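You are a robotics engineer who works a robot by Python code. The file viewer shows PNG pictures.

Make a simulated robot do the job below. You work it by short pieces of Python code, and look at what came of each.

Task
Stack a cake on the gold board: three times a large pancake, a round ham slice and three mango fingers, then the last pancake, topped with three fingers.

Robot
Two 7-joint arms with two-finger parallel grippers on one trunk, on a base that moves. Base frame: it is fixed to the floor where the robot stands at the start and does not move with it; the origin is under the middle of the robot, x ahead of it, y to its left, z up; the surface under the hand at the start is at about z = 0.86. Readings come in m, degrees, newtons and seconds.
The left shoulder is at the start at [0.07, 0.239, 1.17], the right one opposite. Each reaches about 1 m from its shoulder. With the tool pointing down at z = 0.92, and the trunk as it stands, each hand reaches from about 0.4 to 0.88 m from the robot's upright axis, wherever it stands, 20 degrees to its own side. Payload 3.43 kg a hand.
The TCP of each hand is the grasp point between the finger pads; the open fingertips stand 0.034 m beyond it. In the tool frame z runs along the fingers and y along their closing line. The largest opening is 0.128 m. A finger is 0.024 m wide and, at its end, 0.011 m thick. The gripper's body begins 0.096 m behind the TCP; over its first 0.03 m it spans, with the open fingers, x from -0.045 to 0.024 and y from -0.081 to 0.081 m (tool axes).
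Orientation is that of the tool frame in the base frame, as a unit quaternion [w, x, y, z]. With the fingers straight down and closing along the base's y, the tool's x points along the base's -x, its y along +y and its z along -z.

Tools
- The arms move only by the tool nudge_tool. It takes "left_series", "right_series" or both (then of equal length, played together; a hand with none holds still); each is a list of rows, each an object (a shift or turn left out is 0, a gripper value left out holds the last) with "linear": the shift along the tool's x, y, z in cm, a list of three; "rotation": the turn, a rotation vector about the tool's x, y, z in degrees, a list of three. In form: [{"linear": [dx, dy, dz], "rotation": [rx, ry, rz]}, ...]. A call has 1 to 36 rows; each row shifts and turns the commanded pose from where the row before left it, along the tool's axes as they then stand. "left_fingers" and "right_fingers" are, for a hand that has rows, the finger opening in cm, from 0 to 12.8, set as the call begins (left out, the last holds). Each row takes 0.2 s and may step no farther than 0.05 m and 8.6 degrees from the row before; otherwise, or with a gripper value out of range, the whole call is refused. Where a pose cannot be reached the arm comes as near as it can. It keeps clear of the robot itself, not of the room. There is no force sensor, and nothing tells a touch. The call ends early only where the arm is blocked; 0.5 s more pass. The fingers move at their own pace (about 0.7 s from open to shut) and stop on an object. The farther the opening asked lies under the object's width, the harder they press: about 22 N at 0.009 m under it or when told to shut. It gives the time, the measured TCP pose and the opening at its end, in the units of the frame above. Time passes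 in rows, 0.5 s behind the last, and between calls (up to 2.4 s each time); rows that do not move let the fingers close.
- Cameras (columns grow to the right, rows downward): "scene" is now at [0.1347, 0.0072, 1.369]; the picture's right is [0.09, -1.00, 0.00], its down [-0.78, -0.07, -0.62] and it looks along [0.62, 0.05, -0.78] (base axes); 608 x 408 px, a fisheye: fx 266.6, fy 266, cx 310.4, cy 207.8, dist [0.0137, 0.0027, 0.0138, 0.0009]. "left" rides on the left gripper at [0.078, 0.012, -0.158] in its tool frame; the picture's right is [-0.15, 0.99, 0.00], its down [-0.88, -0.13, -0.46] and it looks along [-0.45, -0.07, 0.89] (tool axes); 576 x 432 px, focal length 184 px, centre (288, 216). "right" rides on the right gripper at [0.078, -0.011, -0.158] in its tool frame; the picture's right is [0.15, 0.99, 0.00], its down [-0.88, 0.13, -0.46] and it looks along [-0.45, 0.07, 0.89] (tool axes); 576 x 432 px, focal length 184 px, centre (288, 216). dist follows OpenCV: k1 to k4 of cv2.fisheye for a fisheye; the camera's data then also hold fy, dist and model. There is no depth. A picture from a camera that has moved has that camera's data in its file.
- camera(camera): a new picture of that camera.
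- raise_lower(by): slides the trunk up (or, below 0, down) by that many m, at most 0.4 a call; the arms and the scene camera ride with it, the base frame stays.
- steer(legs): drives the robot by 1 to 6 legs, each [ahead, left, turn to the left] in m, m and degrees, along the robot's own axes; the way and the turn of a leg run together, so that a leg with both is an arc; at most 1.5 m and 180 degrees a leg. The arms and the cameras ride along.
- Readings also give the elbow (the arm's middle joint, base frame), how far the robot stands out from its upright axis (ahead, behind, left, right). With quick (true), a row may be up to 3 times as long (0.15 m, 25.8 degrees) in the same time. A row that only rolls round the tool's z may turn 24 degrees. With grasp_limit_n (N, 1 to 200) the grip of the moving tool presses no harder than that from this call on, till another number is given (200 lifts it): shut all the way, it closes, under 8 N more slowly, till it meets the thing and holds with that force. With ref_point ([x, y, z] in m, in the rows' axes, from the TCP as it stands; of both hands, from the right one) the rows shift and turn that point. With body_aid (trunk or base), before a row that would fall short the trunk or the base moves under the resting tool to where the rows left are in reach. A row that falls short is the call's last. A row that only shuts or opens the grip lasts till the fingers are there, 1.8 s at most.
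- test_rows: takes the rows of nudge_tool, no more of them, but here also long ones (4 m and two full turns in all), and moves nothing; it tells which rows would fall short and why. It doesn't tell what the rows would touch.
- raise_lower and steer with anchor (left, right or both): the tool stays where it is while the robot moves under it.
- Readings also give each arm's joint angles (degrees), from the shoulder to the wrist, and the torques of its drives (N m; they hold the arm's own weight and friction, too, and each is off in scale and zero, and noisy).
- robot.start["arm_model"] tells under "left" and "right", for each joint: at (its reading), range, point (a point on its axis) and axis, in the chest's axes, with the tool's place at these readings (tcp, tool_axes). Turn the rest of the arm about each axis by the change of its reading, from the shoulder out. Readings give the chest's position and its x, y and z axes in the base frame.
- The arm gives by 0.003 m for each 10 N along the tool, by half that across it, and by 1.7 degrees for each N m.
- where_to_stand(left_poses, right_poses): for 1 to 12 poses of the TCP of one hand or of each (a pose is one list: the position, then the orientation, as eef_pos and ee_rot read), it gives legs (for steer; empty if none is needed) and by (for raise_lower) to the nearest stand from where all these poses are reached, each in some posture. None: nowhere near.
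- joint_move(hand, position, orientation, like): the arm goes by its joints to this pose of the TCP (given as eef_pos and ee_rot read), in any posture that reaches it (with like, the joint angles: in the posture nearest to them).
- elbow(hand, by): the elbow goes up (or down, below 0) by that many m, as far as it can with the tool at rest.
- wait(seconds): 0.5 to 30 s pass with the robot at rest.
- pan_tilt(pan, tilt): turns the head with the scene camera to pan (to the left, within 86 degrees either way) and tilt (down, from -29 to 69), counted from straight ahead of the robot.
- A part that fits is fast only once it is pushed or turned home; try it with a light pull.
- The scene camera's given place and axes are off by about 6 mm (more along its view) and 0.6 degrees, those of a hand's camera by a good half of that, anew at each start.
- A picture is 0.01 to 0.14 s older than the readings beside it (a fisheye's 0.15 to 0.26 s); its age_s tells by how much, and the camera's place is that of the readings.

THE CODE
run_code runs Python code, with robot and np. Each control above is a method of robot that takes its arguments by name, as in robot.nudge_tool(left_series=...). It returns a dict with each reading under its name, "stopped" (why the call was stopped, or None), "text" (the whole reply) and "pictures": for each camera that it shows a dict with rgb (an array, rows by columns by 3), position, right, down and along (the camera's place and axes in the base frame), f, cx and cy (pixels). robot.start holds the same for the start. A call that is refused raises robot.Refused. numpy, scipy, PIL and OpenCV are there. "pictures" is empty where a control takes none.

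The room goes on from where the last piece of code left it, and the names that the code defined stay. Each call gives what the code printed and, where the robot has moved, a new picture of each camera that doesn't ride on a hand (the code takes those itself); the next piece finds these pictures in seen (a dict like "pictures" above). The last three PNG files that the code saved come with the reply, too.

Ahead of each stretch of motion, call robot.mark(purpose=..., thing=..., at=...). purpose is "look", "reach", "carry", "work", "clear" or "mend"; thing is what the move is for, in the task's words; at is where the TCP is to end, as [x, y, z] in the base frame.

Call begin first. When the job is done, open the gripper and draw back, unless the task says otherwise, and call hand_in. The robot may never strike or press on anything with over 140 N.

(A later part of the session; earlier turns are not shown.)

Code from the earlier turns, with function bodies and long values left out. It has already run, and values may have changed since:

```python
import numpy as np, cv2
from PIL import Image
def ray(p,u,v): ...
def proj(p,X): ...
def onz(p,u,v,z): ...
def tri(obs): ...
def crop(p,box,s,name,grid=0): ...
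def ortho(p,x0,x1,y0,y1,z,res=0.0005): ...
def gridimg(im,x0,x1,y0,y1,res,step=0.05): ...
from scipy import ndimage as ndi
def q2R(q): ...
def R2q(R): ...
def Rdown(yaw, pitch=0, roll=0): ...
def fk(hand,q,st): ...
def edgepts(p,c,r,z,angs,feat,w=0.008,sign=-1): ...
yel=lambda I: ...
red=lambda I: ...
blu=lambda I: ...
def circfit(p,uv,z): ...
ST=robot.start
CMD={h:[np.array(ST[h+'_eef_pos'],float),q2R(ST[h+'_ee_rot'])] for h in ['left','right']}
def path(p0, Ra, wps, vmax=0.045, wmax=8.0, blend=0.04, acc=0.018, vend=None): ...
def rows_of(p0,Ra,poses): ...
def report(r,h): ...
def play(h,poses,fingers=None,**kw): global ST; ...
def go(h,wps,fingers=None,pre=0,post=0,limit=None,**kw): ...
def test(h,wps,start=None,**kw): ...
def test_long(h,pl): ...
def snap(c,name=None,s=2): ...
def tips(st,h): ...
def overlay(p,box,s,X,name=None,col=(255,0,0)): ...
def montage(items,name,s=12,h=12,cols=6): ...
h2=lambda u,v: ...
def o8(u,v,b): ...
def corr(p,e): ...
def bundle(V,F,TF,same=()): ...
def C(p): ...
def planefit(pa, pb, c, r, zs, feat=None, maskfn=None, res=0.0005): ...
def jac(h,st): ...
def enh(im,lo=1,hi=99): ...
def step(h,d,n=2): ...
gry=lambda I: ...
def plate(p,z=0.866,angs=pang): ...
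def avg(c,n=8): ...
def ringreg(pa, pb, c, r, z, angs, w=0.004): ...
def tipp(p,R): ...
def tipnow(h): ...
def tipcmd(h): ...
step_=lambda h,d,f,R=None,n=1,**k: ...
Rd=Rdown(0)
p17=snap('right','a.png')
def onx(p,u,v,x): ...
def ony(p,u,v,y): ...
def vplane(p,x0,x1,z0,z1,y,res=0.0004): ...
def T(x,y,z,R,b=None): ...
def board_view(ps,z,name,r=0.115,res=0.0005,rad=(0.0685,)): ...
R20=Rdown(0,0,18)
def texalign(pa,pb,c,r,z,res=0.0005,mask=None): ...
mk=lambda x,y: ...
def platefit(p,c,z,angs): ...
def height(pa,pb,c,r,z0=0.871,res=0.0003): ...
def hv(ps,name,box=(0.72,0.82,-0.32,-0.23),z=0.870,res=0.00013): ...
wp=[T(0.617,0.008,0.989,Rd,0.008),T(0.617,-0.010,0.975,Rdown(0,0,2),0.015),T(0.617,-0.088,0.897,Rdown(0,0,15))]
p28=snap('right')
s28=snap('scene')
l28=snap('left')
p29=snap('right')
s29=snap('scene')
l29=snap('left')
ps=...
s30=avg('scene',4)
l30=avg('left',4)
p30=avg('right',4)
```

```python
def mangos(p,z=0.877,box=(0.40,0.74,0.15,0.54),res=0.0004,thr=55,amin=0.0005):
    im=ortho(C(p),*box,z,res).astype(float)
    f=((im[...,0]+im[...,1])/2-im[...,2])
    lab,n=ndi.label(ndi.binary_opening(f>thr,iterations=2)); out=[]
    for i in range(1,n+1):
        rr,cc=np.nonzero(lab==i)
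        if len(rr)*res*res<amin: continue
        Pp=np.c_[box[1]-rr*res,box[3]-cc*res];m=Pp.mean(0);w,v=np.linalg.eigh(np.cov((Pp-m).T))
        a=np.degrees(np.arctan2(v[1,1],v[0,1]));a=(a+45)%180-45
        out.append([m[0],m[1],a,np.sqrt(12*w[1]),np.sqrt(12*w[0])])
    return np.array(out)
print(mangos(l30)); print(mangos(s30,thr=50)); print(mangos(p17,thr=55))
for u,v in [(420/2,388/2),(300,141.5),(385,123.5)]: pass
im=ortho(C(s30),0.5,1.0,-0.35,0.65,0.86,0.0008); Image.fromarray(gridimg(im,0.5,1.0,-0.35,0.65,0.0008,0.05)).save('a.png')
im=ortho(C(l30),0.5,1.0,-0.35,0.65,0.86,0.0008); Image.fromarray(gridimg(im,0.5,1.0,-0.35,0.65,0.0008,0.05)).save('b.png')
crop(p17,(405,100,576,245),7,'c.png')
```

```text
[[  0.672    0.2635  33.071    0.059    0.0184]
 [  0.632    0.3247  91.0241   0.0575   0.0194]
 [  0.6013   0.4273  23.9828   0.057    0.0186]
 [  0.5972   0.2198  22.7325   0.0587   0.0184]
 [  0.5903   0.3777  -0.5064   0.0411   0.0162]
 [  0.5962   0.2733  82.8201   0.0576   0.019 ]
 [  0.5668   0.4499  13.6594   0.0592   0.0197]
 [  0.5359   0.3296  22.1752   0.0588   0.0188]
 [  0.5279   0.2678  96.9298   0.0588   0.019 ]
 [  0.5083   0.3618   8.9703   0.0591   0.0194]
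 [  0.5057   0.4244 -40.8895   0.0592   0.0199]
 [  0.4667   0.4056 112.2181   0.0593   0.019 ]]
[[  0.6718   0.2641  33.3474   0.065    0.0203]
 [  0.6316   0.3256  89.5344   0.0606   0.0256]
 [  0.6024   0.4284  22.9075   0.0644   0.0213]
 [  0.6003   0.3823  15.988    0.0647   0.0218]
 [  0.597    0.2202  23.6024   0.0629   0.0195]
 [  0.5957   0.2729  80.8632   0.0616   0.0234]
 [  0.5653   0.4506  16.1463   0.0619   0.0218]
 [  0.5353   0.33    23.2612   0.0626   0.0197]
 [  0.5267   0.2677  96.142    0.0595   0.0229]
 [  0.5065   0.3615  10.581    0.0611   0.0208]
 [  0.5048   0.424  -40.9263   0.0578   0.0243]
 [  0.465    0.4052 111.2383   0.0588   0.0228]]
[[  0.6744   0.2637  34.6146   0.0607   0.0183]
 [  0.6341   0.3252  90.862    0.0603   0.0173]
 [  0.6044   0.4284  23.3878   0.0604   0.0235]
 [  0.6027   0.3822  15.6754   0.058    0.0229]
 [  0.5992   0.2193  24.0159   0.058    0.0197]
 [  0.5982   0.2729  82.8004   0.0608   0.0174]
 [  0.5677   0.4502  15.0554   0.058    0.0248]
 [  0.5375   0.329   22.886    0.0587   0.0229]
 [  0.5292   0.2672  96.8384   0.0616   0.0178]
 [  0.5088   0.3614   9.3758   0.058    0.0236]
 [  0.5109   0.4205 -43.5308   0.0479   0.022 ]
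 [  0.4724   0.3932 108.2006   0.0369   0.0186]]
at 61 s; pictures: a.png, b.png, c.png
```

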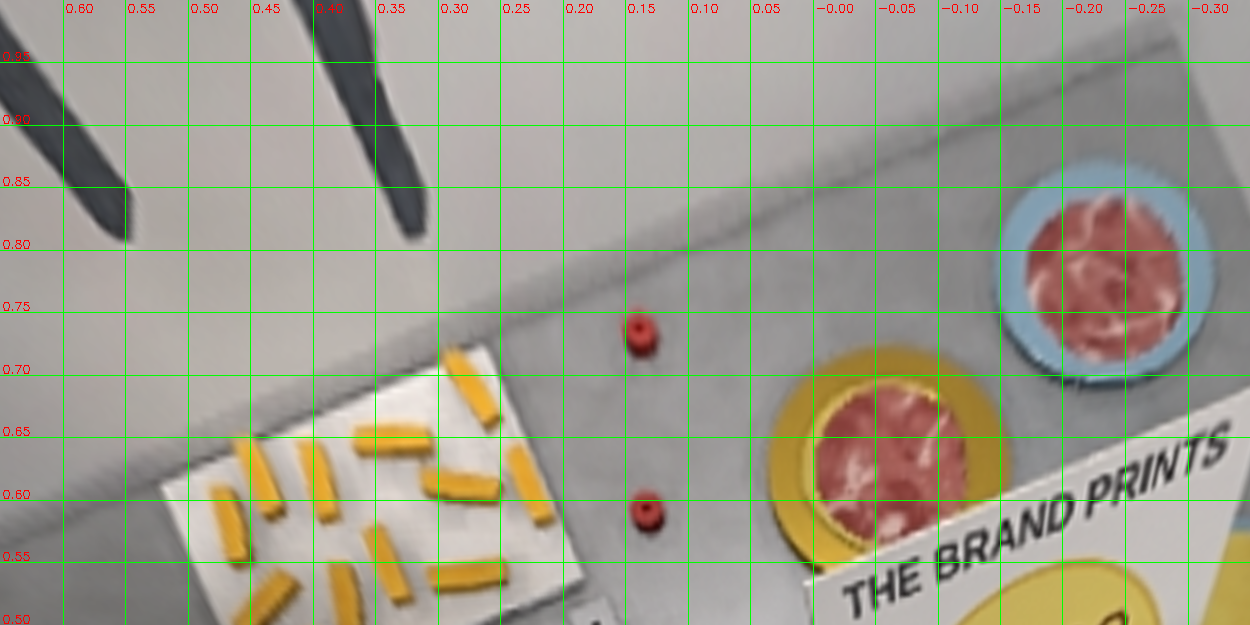

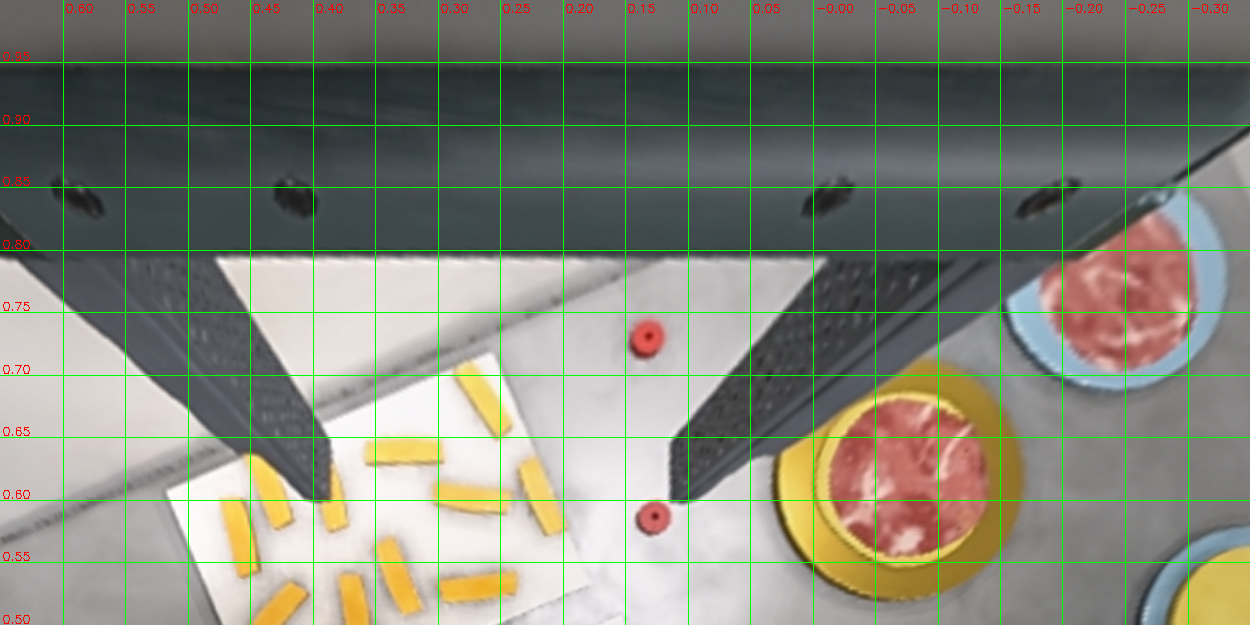

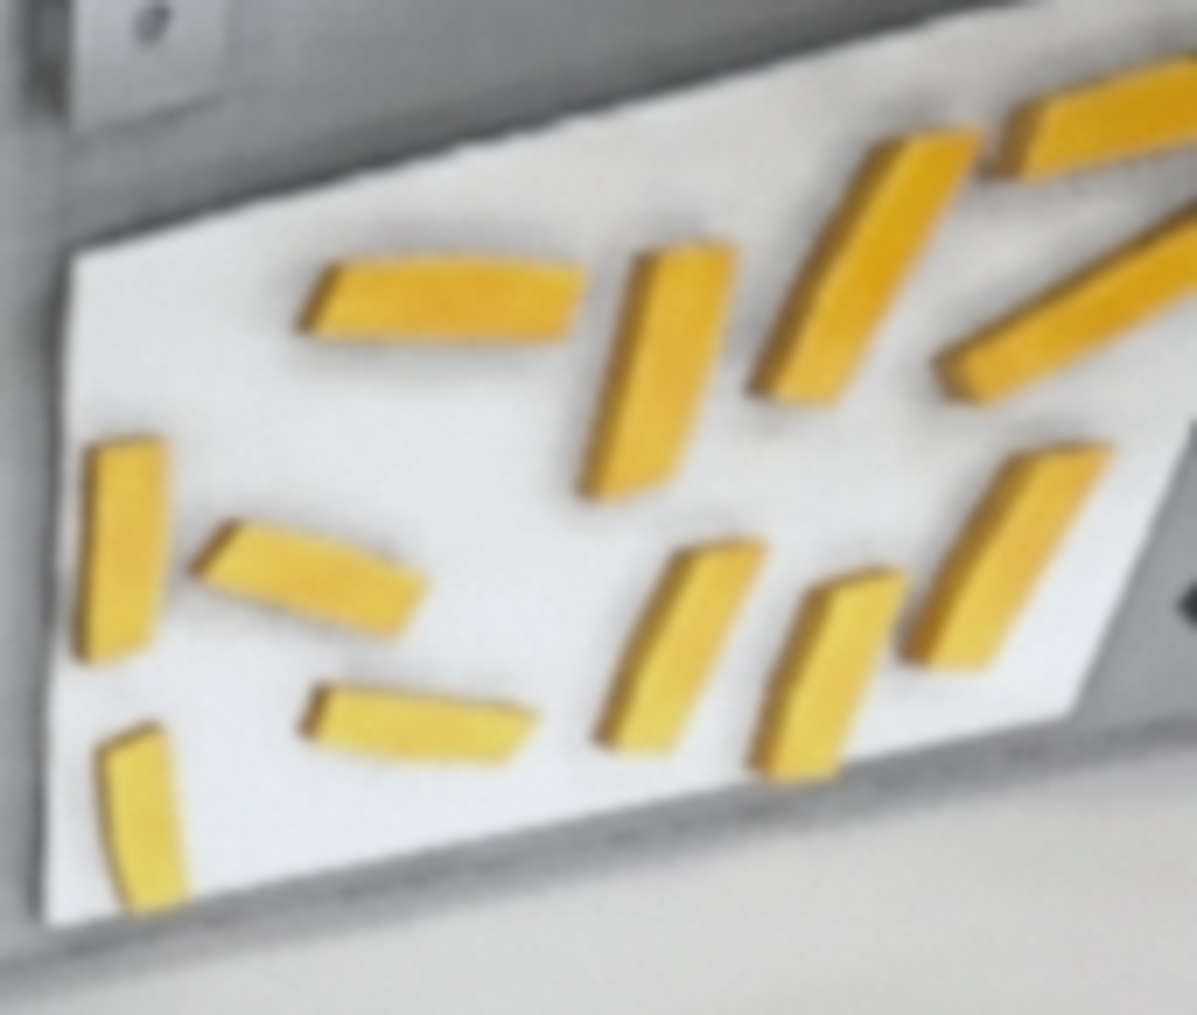

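```python
M={1:(0.5975,0.2198,23),2:(0.6725,0.2637,33.5),3:(0.5967,0.2731,82.8),4:(0.6325,0.3249,91),5:(0.5282,0.2676,97),6:(0.5363,0.3295,22.5),7:(0.5083,0.3616,9),8:(0.6010,0.3822,15.7),9:(0.6028,0.4282,23.3),10:(0.567,0.4501,14.5),11:(0.5057,0.4243,-41),12:(0.4667,0.4055,112)}
def rect(c,a,l0,l1,w0,w1,n=12):
    u=np.array([np.cos(np.radians(a)),np.sin(np.radians(a))]);v=np.array([-u[1],u[0]])
    return np.array([np.array(c)+u*s+v*t for s in np.linspace(l0,l1,n*2) for t in np.linspace(w0,w1,n)])
from scipy.spatial.distance import cdist
def clear(k,left,w=0.032,end=False):
    x,y,a=M[k]; a=a-90 if end else a
    fg=np.vstack([rect((x,y),a,-0.012,0.012,w/2,w/2+0.011),rect((x,y),a,-0.012,0.012,-w/2-0.011,-w/2)])
    d={j:cdist(fg,rect(M[j][:2],M[j][2],-0.0295,0.0295,-0.009,0.009)).min() for j in left if j!=k}
    if not d: return None
    j=min(d,key=d.get); return j,round(d[j]*1000,1)
WN=np.array([0.919,0.394,0]);WD=0.7745
def wallgap(tip,R):
    pts=[[x,y,z] for x in(-0.047,0.026) for y in(-0.075,0.075) for z in(-0.13,-0.19)]+[[0.1,0,-0.19]]+[[0.06*np.cos(a),0.06*np.sin(a),z] for a in np.linspace(0,6.28,12) for z in(-0.22,-0.31)]+[[x,y,0] for x in(-0.012,0.012) for y in(-0.03,0.03)]
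    return round((WD-((np.array(tip)+R.apply(pts))@WN).max())*1000)
order=[3,1,7, 5,6,11, 12,2,10, 8,9,4]
left=list(M)
for k in order:
    x,y,a=M[k];end=k==4
    print(k,clear(k,left,0.074 if end else 0.032,end),[wallgap((x,y,0.87),Rdown(a-90 if end else a,p)) for p in (0,10,15,20)])
    left.remove(k)
CK=np.array([0.616,-0.059]);AP=0.031
SL={90:CK+AP*np.array([1,0]),30:CK+AP*np.array([-0.5,0.866]),-30:CK+AP*np.array([-0.5,-0.866])}
seq=[]
for k,d in [(3,90),(1,30),(7,-30)]:
    x,y,a=M[k]; seq+=[T(x,y,0.93,Rdown(a)),T(x,y,0.87,Rdown(a)),T(*SL[d],0.93,Rdown(d)),T(*SL[d],0.875,Rdown(d))]
test_long('left',seq)
test_long('left',[T(0.5,0.4,0.93,Rdown(-41)),T(*M[11][:2],0.87,Rdown(-41)),T(*SL[-30],0.9,Rdown(-30)),T(*M[12][:2],0.87,Rdown(112)),T(*SL[90],0.9,Rdown(90)),T(*M[9][:2],0.87,Rdown(23,20)),T(*SL[30],0.9,Rdown(30,20)),T(*M[10][:2],0.87,Rdown(14,10)),T(*SL[-30],0.9,Rdown(-30,10))])
```

```text
3 (4, np.float64(13.4)) [30, 42, 48, 54]
1 (5, np.float64(35.2)) [81, 115, 127, 127]
7 (6, np.float64(2.4)) [101, 124, 135, 147]
5 (6, np.float64(32.4)) [99, 105, 108, 112]
6 (8, np.float64(37.6)) [94, 127, 139, 140]
11 (12, np.float64(4.7)) [55, 65, 70, 75]
12 (10, np.float64(52.3)) [110, 110, 111, 111]
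2 (4, np.float64(16.4)) [-7, 16, 28, 36]
10 (9, np.float64(0.1)) [17, 41, 53, 60]
8 (9, np.float64(4.3)) [12, 38, 50, 56]
9 (4, np.float64(48.9)) [-6, 28, 40, 40]
4 None [-7, 15, 26, 37]
every row is in reach
left hand would fall short: row 2 (row 2: joint 7 at its end (1 is at the shoulder); short by 0.044 m and 1.0 degrees; another posture of the arm reaches the last pose; with body_aid the robot looks for a place from which the rows are in reach)
at 61 s; pictures: scene
```

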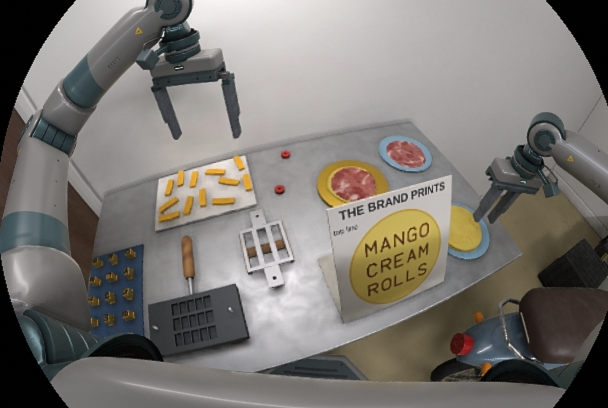

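```python
for order in ([3,6,7, 5,1,8, 12,2,11, 9,10,4],):
    left=list(M)
    for k in order:
        print(k,clear(k,left,0.074 if k==4 else 0.030,k==4)); left.remove(k)
x,y,a=M[3];Rm=Rdown(a)
robot.mark(purpose='reach',thing='mango finger',at=[x,y,0.903])
wp=[T(x-0.01,y,0.96,Rm,0.06),T(x,y,0.895,Rm)]
r=go('left',wp,fingers=3.2,limit=8,vend=0.01)
l31=avg('left',3); crop(l31,(180,100,400,260),6,'a.png')
print(mangos(l31,z=0.875,box=(0.44,0.72,0.17,0.45)))
```

```text
3 (4, np.float64(13.4))
6 (7, np.float64(0.2))
7 (12, np.float64(6.8))
5 (1, np.float64(43.4))
1 (2, np.float64(43.5))
8 (9, np.float64(5.3))
12 (11, np.float64(2.3))
2 (4, np.float64(17.4))
11 (10, np.float64(8.1))
9 (10, np.float64(0.2))
10 (4, np.float64(82.9))
4 None
left t 64.8 stop None pos [0.5951 0.2715 0.9291] err mm [-1.6 -1.6  0.1] rot err [0.17 0.15 0.31] grip 0.0762
   q [89.9, 48.1, -90.6, 105.2, -90.4, 89.4, -39.8] tau [26.27, -0.53, 8.18, 0.95, -0.05, 0.05, -0.07] elbow [0.3806, 0.5353, 1.1725] chest [0.0038, 0.0, 1.1715]
[[ 0.6741  0.264  33.1552  0.0616  0.0185]
 [ 0.6336  0.3258 90.8147  0.0602  0.0189]
 [ 0.599   0.2201 23.3983  0.058   0.0186]
 [ 0.5972  0.2735 82.3981  0.0602  0.0184]
 [ 0.5278  0.2675 97.7799  0.059   0.0184]]
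at 66 s; pictures: scene, a.png
```

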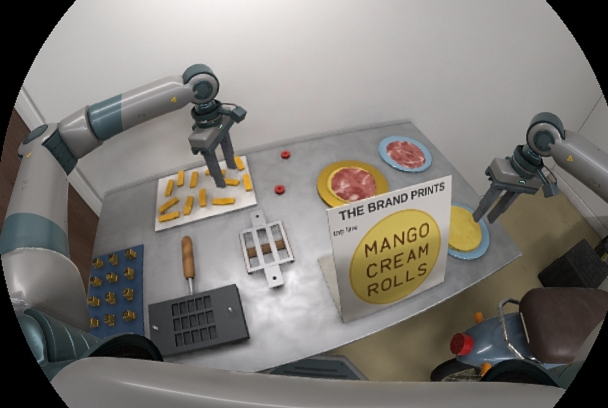

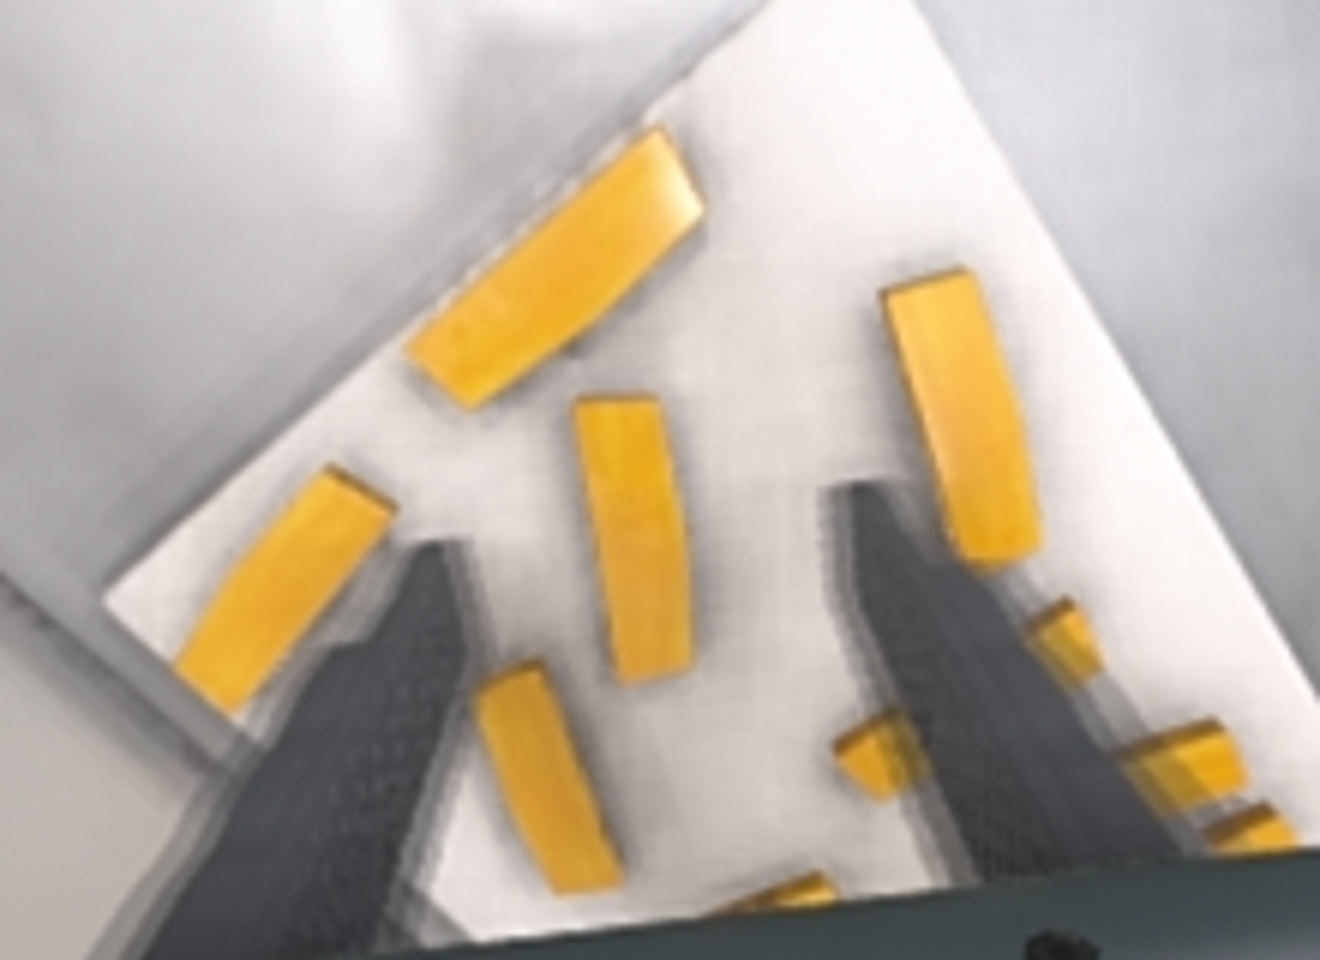

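```python
CMD['left'][0]=CMD['left'][0]+[-0.001,-0.001,0]
r=go('left',[T(0.597,0.2733,0.869,Rm)],fingers=3.2,limit=10,vend=0.003,vmax=0.012,acc=0.008)
print(tipnow('left'))
l32=snap('left'); crop(l32,(220,130,370,250),7,'a.png')
```

```text
left t 69.0 stop None pos [0.5971 0.2727 0.9037] err mm [ 0.1 -0.6  0.7] rot err [0.17 0.15 0.31] grip 0.0321
   q [87.5, 48.1, -91.2, 104.7, -92.6, 87.5, -40.2] tau [25.94, 0.46, 8.71, 1.58, -0.03, 0.08, -0.08] elbow [0.3816, 0.5365, 1.1598] chest [0.0038, 0.0, 1.1715]
[0.597  0.2728 0.8697]
at 69 s; pictures: scene, a.png
```

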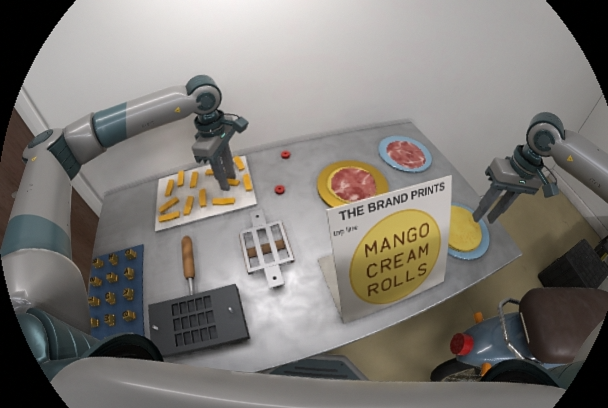

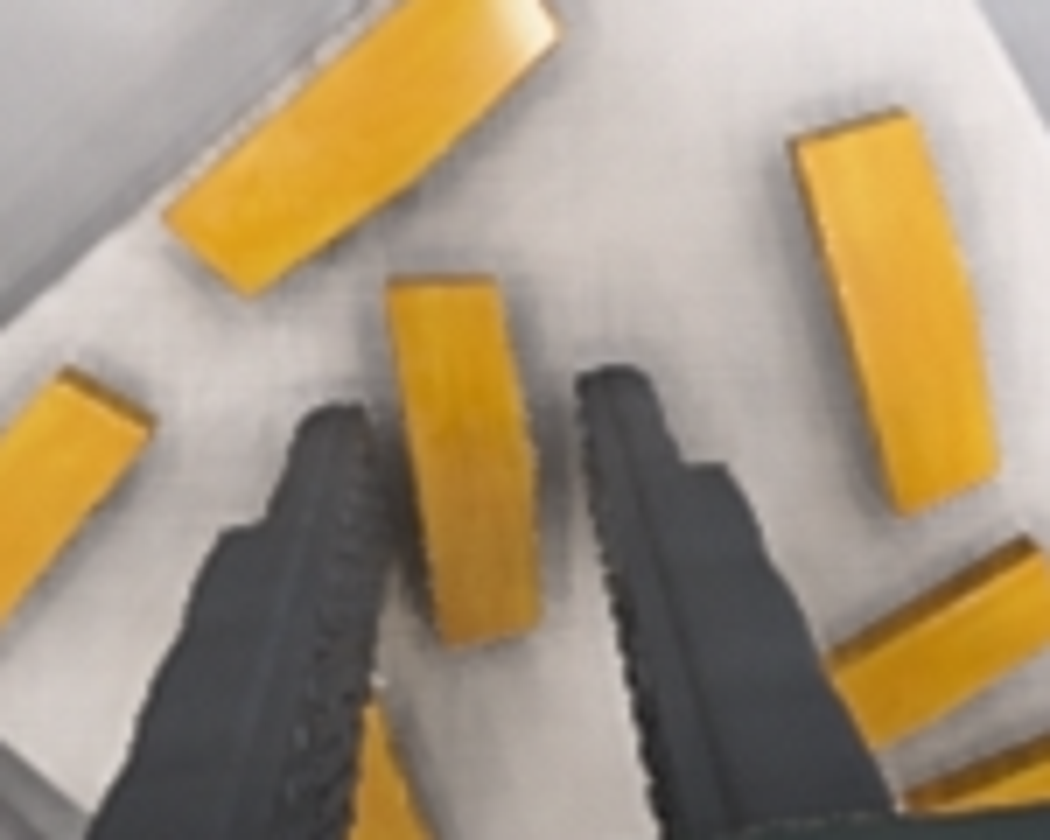

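```python
r=go('left',[],fingers=1.0,pre=1,limit=10)
if 0.013<ST['left_grip_width']<0.023:
    robot.mark(purpose='carry',thing='mango finger',at=[float(SL[90][0]),float(SL[90][1]),0.91])
    R9=Rdown(90)
    r=go('left',[T(0.597,0.2733,0.925,Rm,0.04),T(*SL[90],0.93,R9,0.04),T(*SL[90],0.892,R9)],vend=0.01)
l33=snap('left'); crop(l33,(200,110,390,270),6,'a.png'); s33=snap('scene'); board_view([l33,s33],0.874,'b.png',rad=(0.06,),res=0.00035)
```

```text
left t 70.5 stop None pos [0.5968 0.2729 0.9042] err mm [-0.2 -0.4  1.2] rot err [-0.09 -0.08  0.23] grip 0.0184
   q [87.5, 48.2, -91.1, 104.9, -92.6, 87.4, -40.3] tau [26.42, -0.01, 9.01, 0.74, -0.17, -0.08, -0.12] elbow [0.3798, 0.5356, 1.1577] chest [0.0038, 0.0, 1.1715]
left t 73.5 stop None pos [ 0.6457 -0.0582  0.927 ] err mm [-1.3  0.8  1. ] rot err [ 0.08 -0.24  0.16] grip 0.0184
   q [90.5, 5.9, -91.4, 76.9, -89.7, 88.5, -18.9] tau [31.89, -0.18, 8.58, -0.64, 0.04, -0.08, -0.17] elbow [0.4951, 0.2516, 1.1754] chest [0.005, -0.0022, 1.1693]
at 74 s; pictures: scene, a.png, b.png
```

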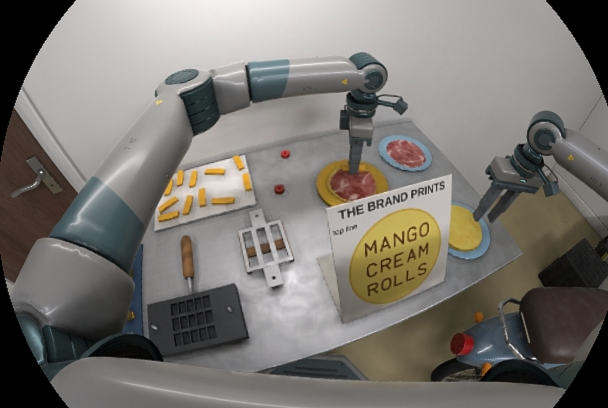

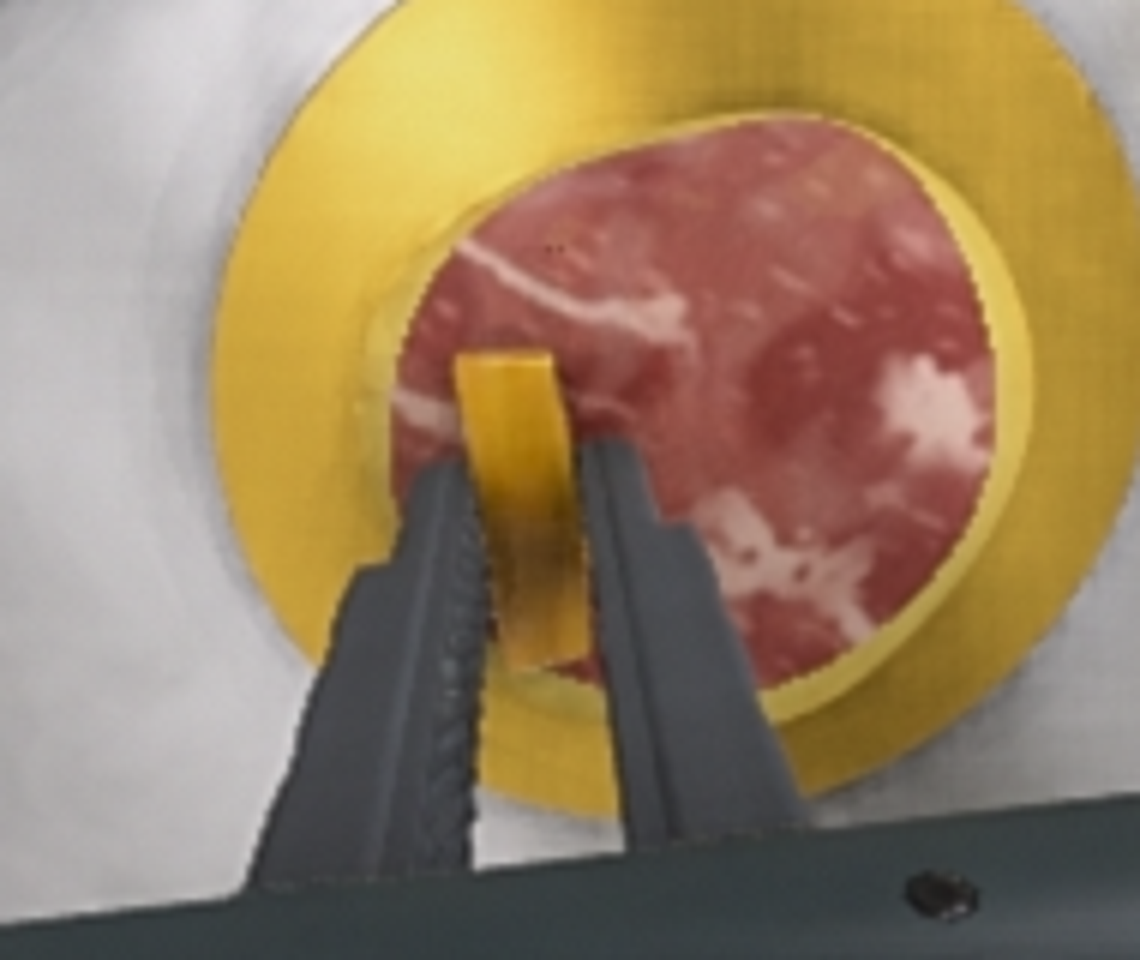

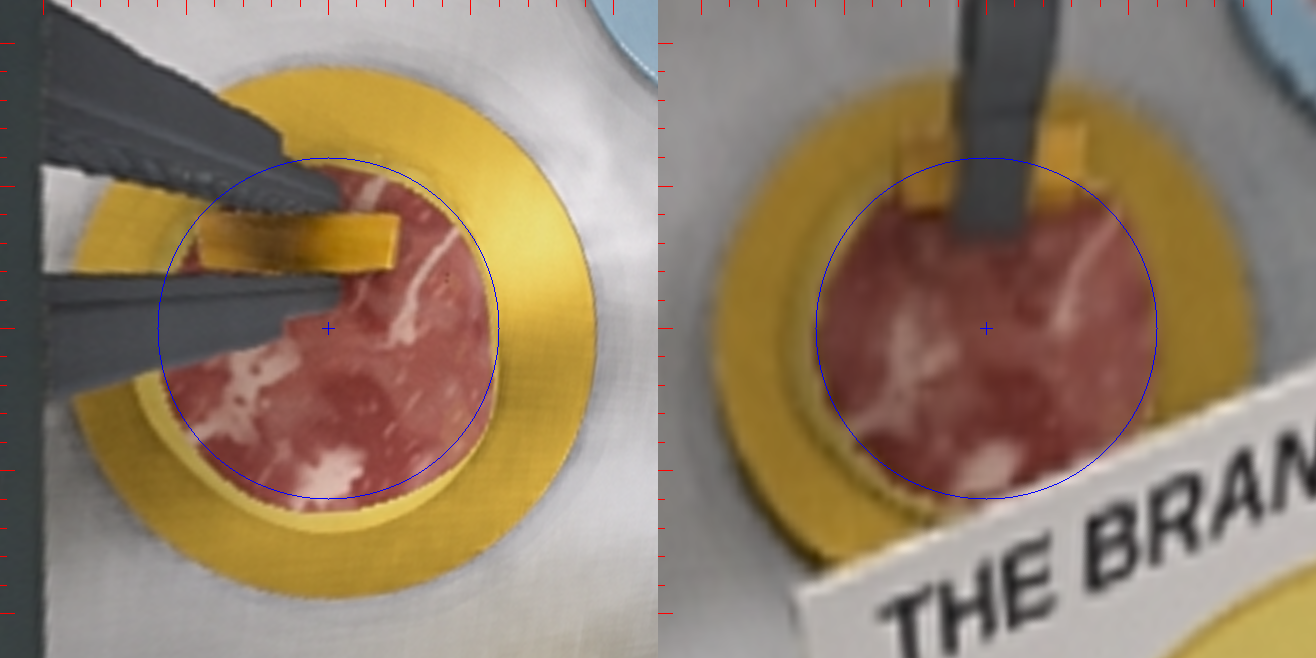

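```python
for c in [(0.575,-0.06),(0.59,-0.03),(0.62,-0.088)]:
    print([height(l33,q,c,0.014,0.874) for q in (l30,s33)])
CK=np.array([0.6135,-0.059])
SL={90:CK+AP*np.array([1,0]),30:CK+AP*np.array([-0.5,0.866]),-30:CK+AP*np.array([-0.5,-0.866])}
r=go('left',[T(SL[90][0]+0.0008,SL[90][1]-0.0005,0.876,R9)],vend=0.003,vmax=0.012,acc=0.008)
print(tipnow('left'))
l34=snap('left'); crop(l34,(200,110,390,270),6,'a.png')
```

```text
[(np.float64(875.95), array([ 0.7, -2.4]), np.float32(0.32)), (np.float64(876.11), array([ 2.7, -0.3]), np.float32(0.36))]
[(np.float64(876.02), array([ 0.4, -2.8]), np.float32(0.31)), (np.float64(875.86), array([ 2.4, -0.4]), np.float32(0.5))]
[(np.float64(876.76), array([ 0.7, -3.3]), np.float32(0.28)), (np.float64(876.45), array([ 2.7, -0.5]), np.float32(0.5))]
left t 74.5 stop None pos [ 0.6445 -0.0604  0.9121] err mm [-0.8 -0.9  2.1] rot err [ 0.08 -0.08  0.16] grip 0.0184
   q [89.3, 5.8, -92.0, 77.0, -90.6, 87.6, -18.7] tau [32.32, -1.01, 8.83, 0.61, -0.08, 0.01, -0.02] elbow [0.4985, 0.2506, 1.1596] chest [0.005, -0.0021, 1.1693]
[ 0.6445 -0.0604  0.8781]
at 75 s; pictures: scene, a.png
```

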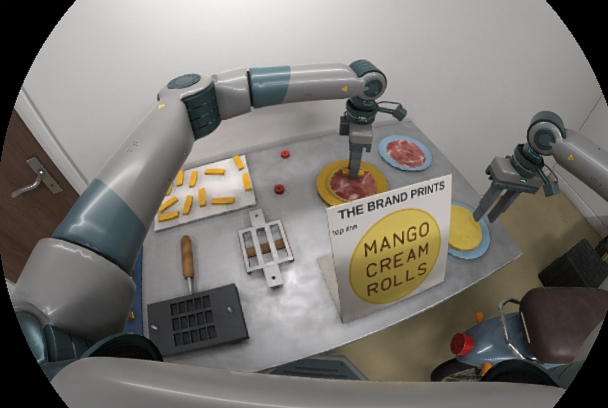

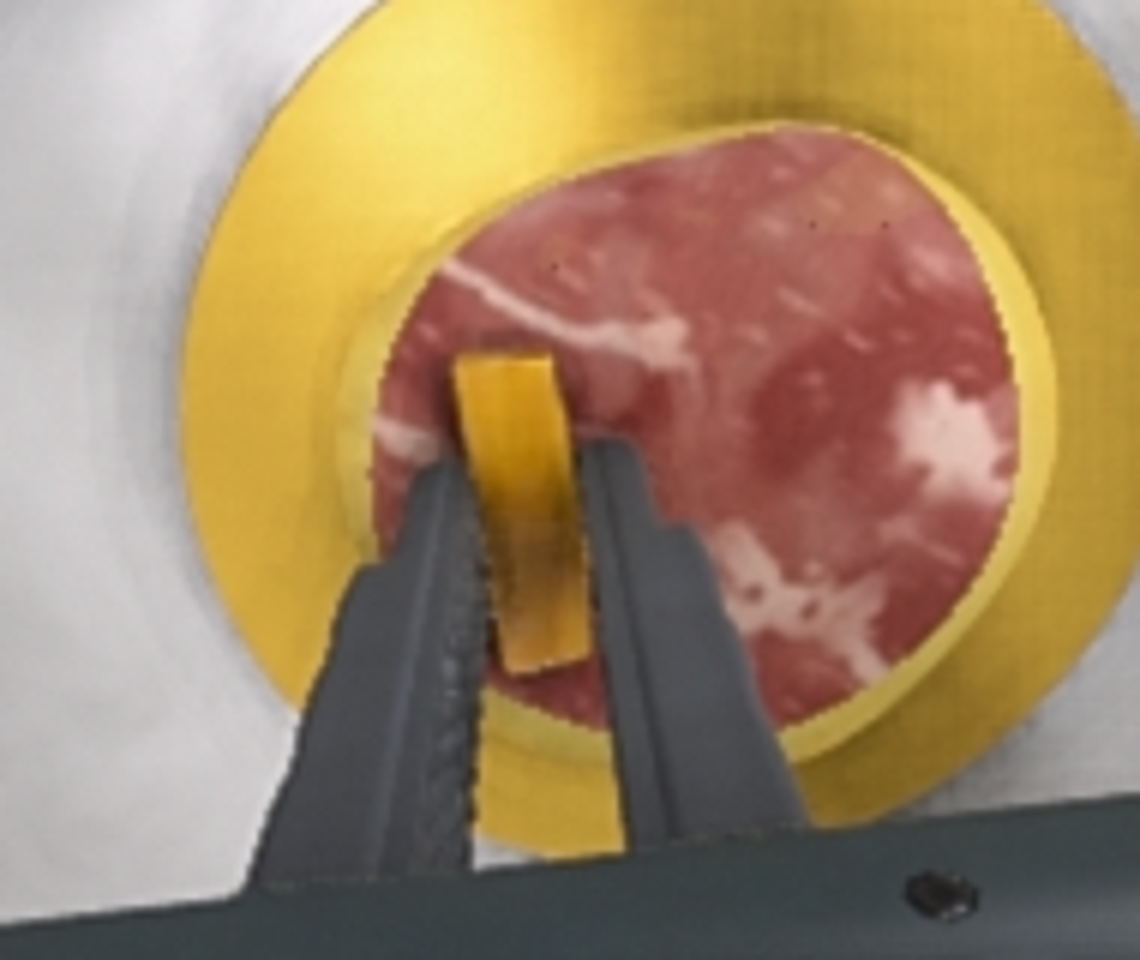

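```python
def fl(v): return [float(x) for x in v]
def release(w=3.0,up=0.03):
    p,R=CMD['left'];e=p-R.apply([0,0,1])*up
    robot.mark(purpose='clear',thing='mango finger',at=fl(e))
    return go('left',[(e,R)],fingers=w,pre=2,limit=10,acc=0.012)
def pick(k,yaw=None,pitch=0,w=3.1,s=0.0,zt=0.869,close=1.0,zc=0.925):
    x,y,a=M[k];yaw=a if yaw is None else yaw;R=Rdown(yaw,pitch)
    u=np.array([np.cos(np.radians(yaw)),np.sin(np.radians(yaw)),0])
    g=np.array([x,y,zt+0.012*np.sin(np.radians(pitch))])+u*s
    ax=R.apply([0,0,1]);top=g-ax*(zc-g[2])/-ax[2]
    robot.mark(purpose='reach',thing='mango finger',at=fl(tipp(g,R)))
    cur=tipcmd('left');mid=top.copy()
    ps=path(*CMD['left'],[(tipp(mid,R),R,0.035),(tipp(g,R),R)],vend=0.004)
    r=play('left',ps,w,grasp_limit_n=10)
    pic=snap('left')
    if r['stopped']: raise RuntimeError('stopped')
    r=go('left',[],fingers=close,pre=1,limit=10)
    return pic,top,R
def place(xy,yaw,zs,top,Rg,pitch=0,s=0.0):
    R=Rdown(yaw,pitch);u=np.array([np.cos(np.radians(yaw)),np.sin(np.radians(yaw)),0])
    g=np.array([xy[0],xy[1],zs+0.012*np.sin(np.radians(pitch))])+u*s
    robot.mark(purpose='carry',thing='mango finger',at=fl(tipp(g,R)))
    r=go('left',[(tipp(top,Rg),Rg,0.035),(tipp(g+[0,0,0.05],R),R,0.035),(tipp(g,R),R)],vend=0.003)
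    if r['stopped']: raise RuntimeError('stopped')
    print('tip',tipnow('left'))
    return snap('left')
def pair(a,b,name):
    Image.fromarray(np.hstack([np.array(crop(p,(205,120,385,270),4,None)) for p in (a,b)])).save(name)
release()
a,top,Rg=pick(1)
assert 0.014<ST['left_grip_width']<0.023
b=place(SL[30],30,0.876,top,Rg)
pair(a,b,'a.png')
```

```text
left t 76.3 stop None pos [ 0.6443 -0.0598  0.9417] err mm [-1.  -0.3  1.7] rot err [ 0.08 -0.08  0.08] grip 0.0303
   q [91.5, 5.8, -90.7, 76.8, -88.7, 89.6, -18.9] tau [33.7, -0.52, 8.91, 0.13, -0.01, 0.09, -0.2] elbow [0.496, 0.25, 1.1798] chest [0.005, -0.0021, 1.1693]
left t 79.4 stop None pos [0.5974 0.2206 0.9048] err mm [-0.1  0.8  1.8] rot err [ 0.14 -0.09  0.07] grip 0.0303
   q [87.6, 42.5, -91.1, 105.1, -92.7, 87.8, -94.3] tau [27.24, -0.4, 9.17, 0.8, -0.23, -0.05, -0.17] elbow [0.4061, 0.503, 1.1568] chest [0.0051, -0.0013, 1.1704]
left t 80.6 stop None pos [0.5973 0.2205 0.905 ] err mm [-0.2  0.7  2. ] rot err [0.22 0.05 0.07] grip 0.0185
   q [87.6, 42.4, -91.1, 105.0, -92.5, 87.9, -94.3] tau [27.58, -0.28, 8.01, 0.46, 0.08, 0.06, -0.09] elbow [0.409, 0.5015, 1.1564] chest [0.0051, -0.0014, 1.1703]
left t 83.6 stop None pos [ 0.5976 -0.0324  0.9107] err mm [-0.4 -0.2  0.7] rot err [ 0.05  0.25 -0.09] grip 0.0185
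   q [89.0, 11.5, -91.7, 90.4, -91.1, 87.9, -71.2] tau [31.21, -0.06, 8.39, 0.84, -0.08, -0.08, -0.17] elbow [0.4936, 0.2926, 1.1628] chest [0.0049, -0.0014, 1.1695]
tip [ 0.5975 -0.0324  0.8767]
at 84 s; pictures: scene, a.png
```

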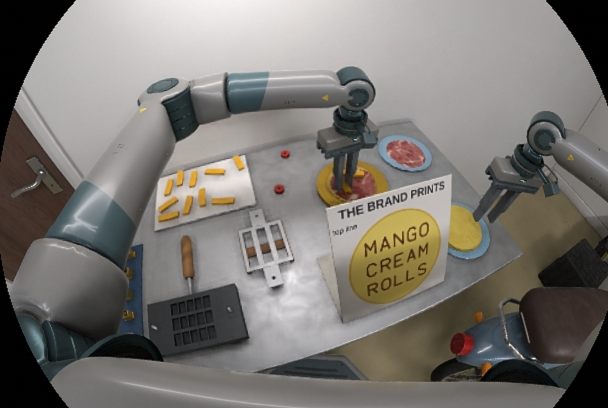

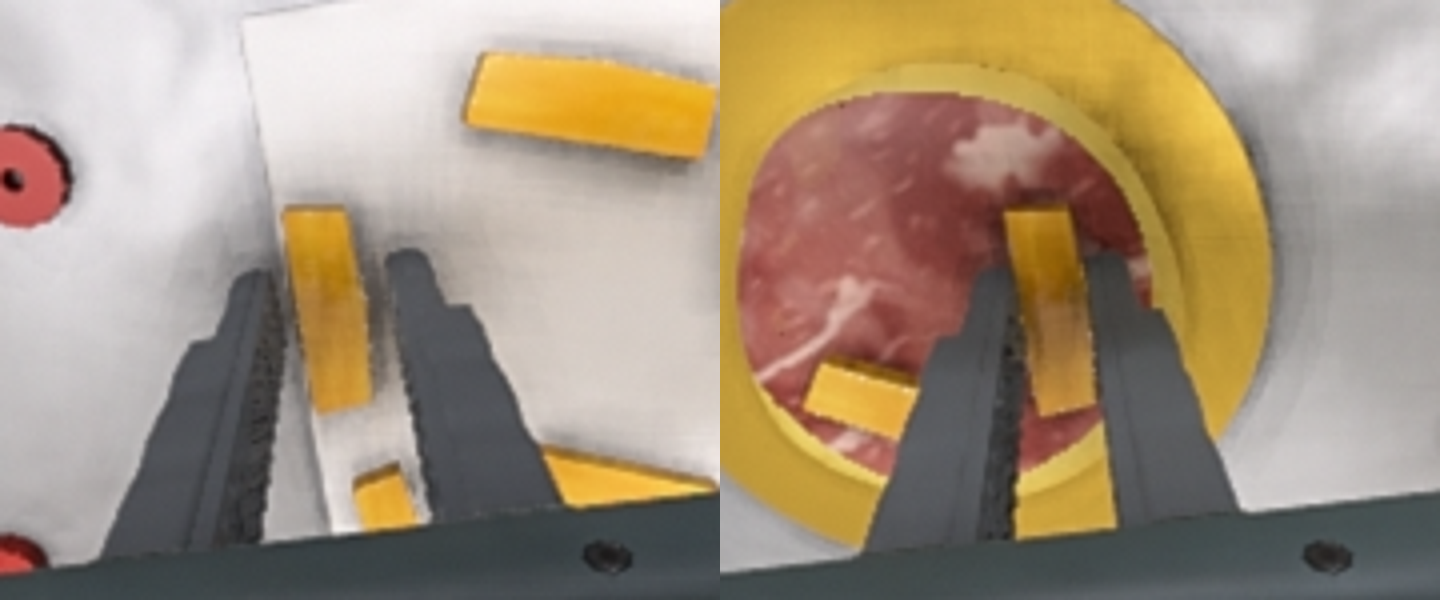

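```python
release(2.9)
a,top,Rg=pick(7,w=2.9,s=-0.004)
assert 0.014<ST['left_grip_width']<0.023
b=place(SL[-30],-30,0.8765,top,Rg,s=-0.004)
pair(a,b,'a.png')
```

```text
left t 85.4 stop None pos [ 0.5974 -0.0323  0.9404] err mm [-0.6 -0.1  0.4] rot err [-0.06  0.22 -0.09] grip 0.0292
   q [91.2, 11.6, -90.2, 90.4, -88.9, 89.8, -71.3] tau [31.85, -0.57, 9.08, 0.27, 0.0, 0.1, -0.19] elbow [0.4966, 0.293, 1.1783] chest [0.0048, -0.0014, 1.1695]
left t 88.6 stop None pos [0.504  0.36   0.9043] err mm [-0.3 -1.   1.3] rot err [0.11 0.01 0.06] grip 0.0292
   q [88.2, 65.4, -92.3, 119.9, -92.8, 86.9, -116.5] tau [18.95, 0.03, 7.39, 0.79, -0.02, 0.01, 0.0] elbow [0.2779, 0.614, 1.164] chest [0.0048, -0.0006, 1.1689]
left t 89.8 stop None pos [0.5036 0.3595 0.9046] err mm [-0.7 -1.5  1.6] rot err [ 0.25 -0.21 -0.17] grip 0.0181
   q [88.2, 65.5, -92.3, 120.2, -93.0, 86.8, -116.2] tau [17.67, -0.61, 7.69, 1.13, -0.08, -0.15, -0.03] elbow [0.2788, 0.6181, 1.1626] chest [0.0047, -0.0006, 1.1689]
left t 93.5 stop None pos [ 0.5947 -0.0837  0.9115] err mm [0.2 0.1 1. ] rot err [ 0.19 -0.17  0.09] grip 0.0181
   q [88.5, 4.8, -91.4, 85.0, -91.7, 88.3, -129.7] tau [30.52, -1.08, 7.47, 0.65, -0.21, -0.14, -0.03] elbow [0.5002, 0.2454, 1.159] chest [0.0039, -0.0008, 1.173]
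tip [ 0.5948 -0.0836  0.8775]
at 94 s; pictures: scene, a.png
```

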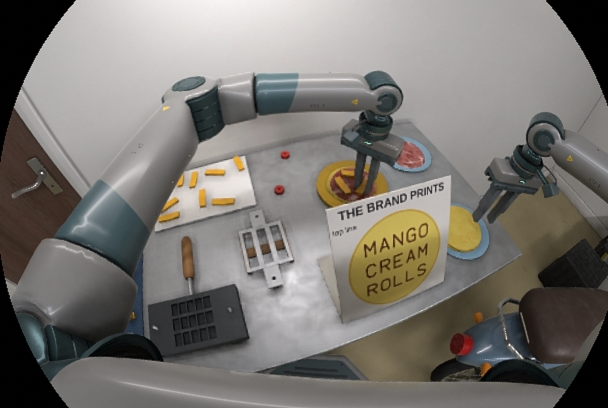

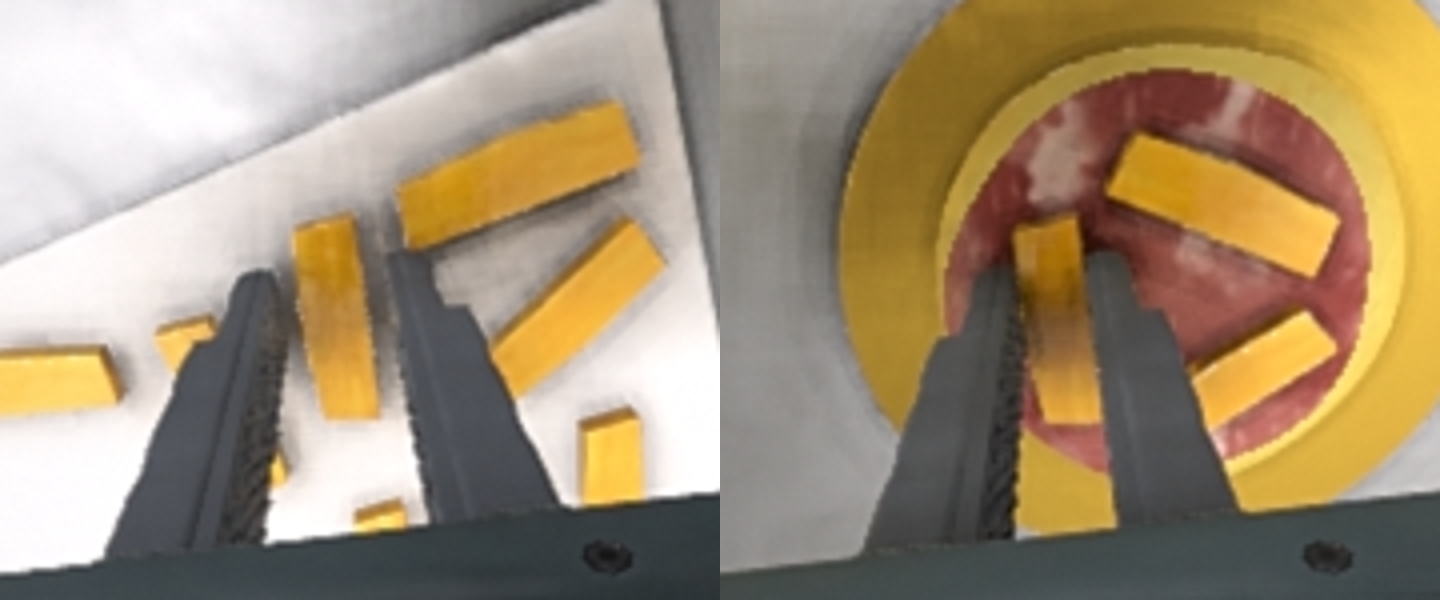

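```python
def retreat(k,yaw=None,pitch=0,w=3.1,z=0.99):
    x,y,a=M[k];R=Rdown(a if yaw is None else yaw,pitch);p,Rc=CMD['left']
    e=T(x,y,z,R)
    robot.mark(purpose='clear',thing='mango finger',at=fl(e[0]))
    return go('left',[(p-Rc.apply([0,0,1])*0.055,Rc,0.03),e],fingers=w,pre=2,limit=10,acc=0.012)
retreat(6)
l35=avg('left',2); s35=avg('scene',3); board_view([s35,l35],0.882,'a.png',rad=(0.06,),res=0.00035)
Rg=Rdown(0,0,2.5)
robot.mark(purpose='reach',thing='large pancake',at=fl(tipp((0.498,-0.3835,0.872),Rg)))
r=go('right',[T(0.498,-0.3835,0.872,Rg)],vmax=0.012,acc=0.008,vend=0.0015)
print(tipnow('right'))
p36=avg('right',3); crop(p36,(215,130,385,260),6,'b.png')
hv([p36],'c.png',box=(0.45,0.55,-0.43,-0.34),z=0.8745)
```

```text
left t 97.5 stop None pos [0.533  0.3291 1.0249] err mm [-3.3 -0.4  0.9] rot err [-0.09 -0.13 -0.01] grip 0.0313
   q [98.6, 58.8, -86.4, 114.3, -81.6, 97.8, -101.3] tau [22.03, -2.24, 8.75, -0.35, -0.11, -0.16, -0.1] elbow [0.3117, 0.5876, 1.2094] chest [0.004, -0.0003, 1.1716]
right t 98.9 stop None pos [ 0.4969 -0.3842  0.908 ] err mm [-1.1  0.8  2. ] rot err [ 0.36 -0.23  0.11] grip 0.0354
   q [87.2, 69.6, -90.8, 119.0, -91.0, 85.2, -130.6] tau [16.06, -0.14, 4.67, 2.01, 0.43, -0.29, 0.08] elbow [0.2491, -0.629, 1.1617] chest [0.0038, -0.0003, 1.1717]
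[ 0.497  -0.3825  0.874 ]
at 99 s; pictures: scene, a.png, b.png, c.png
```

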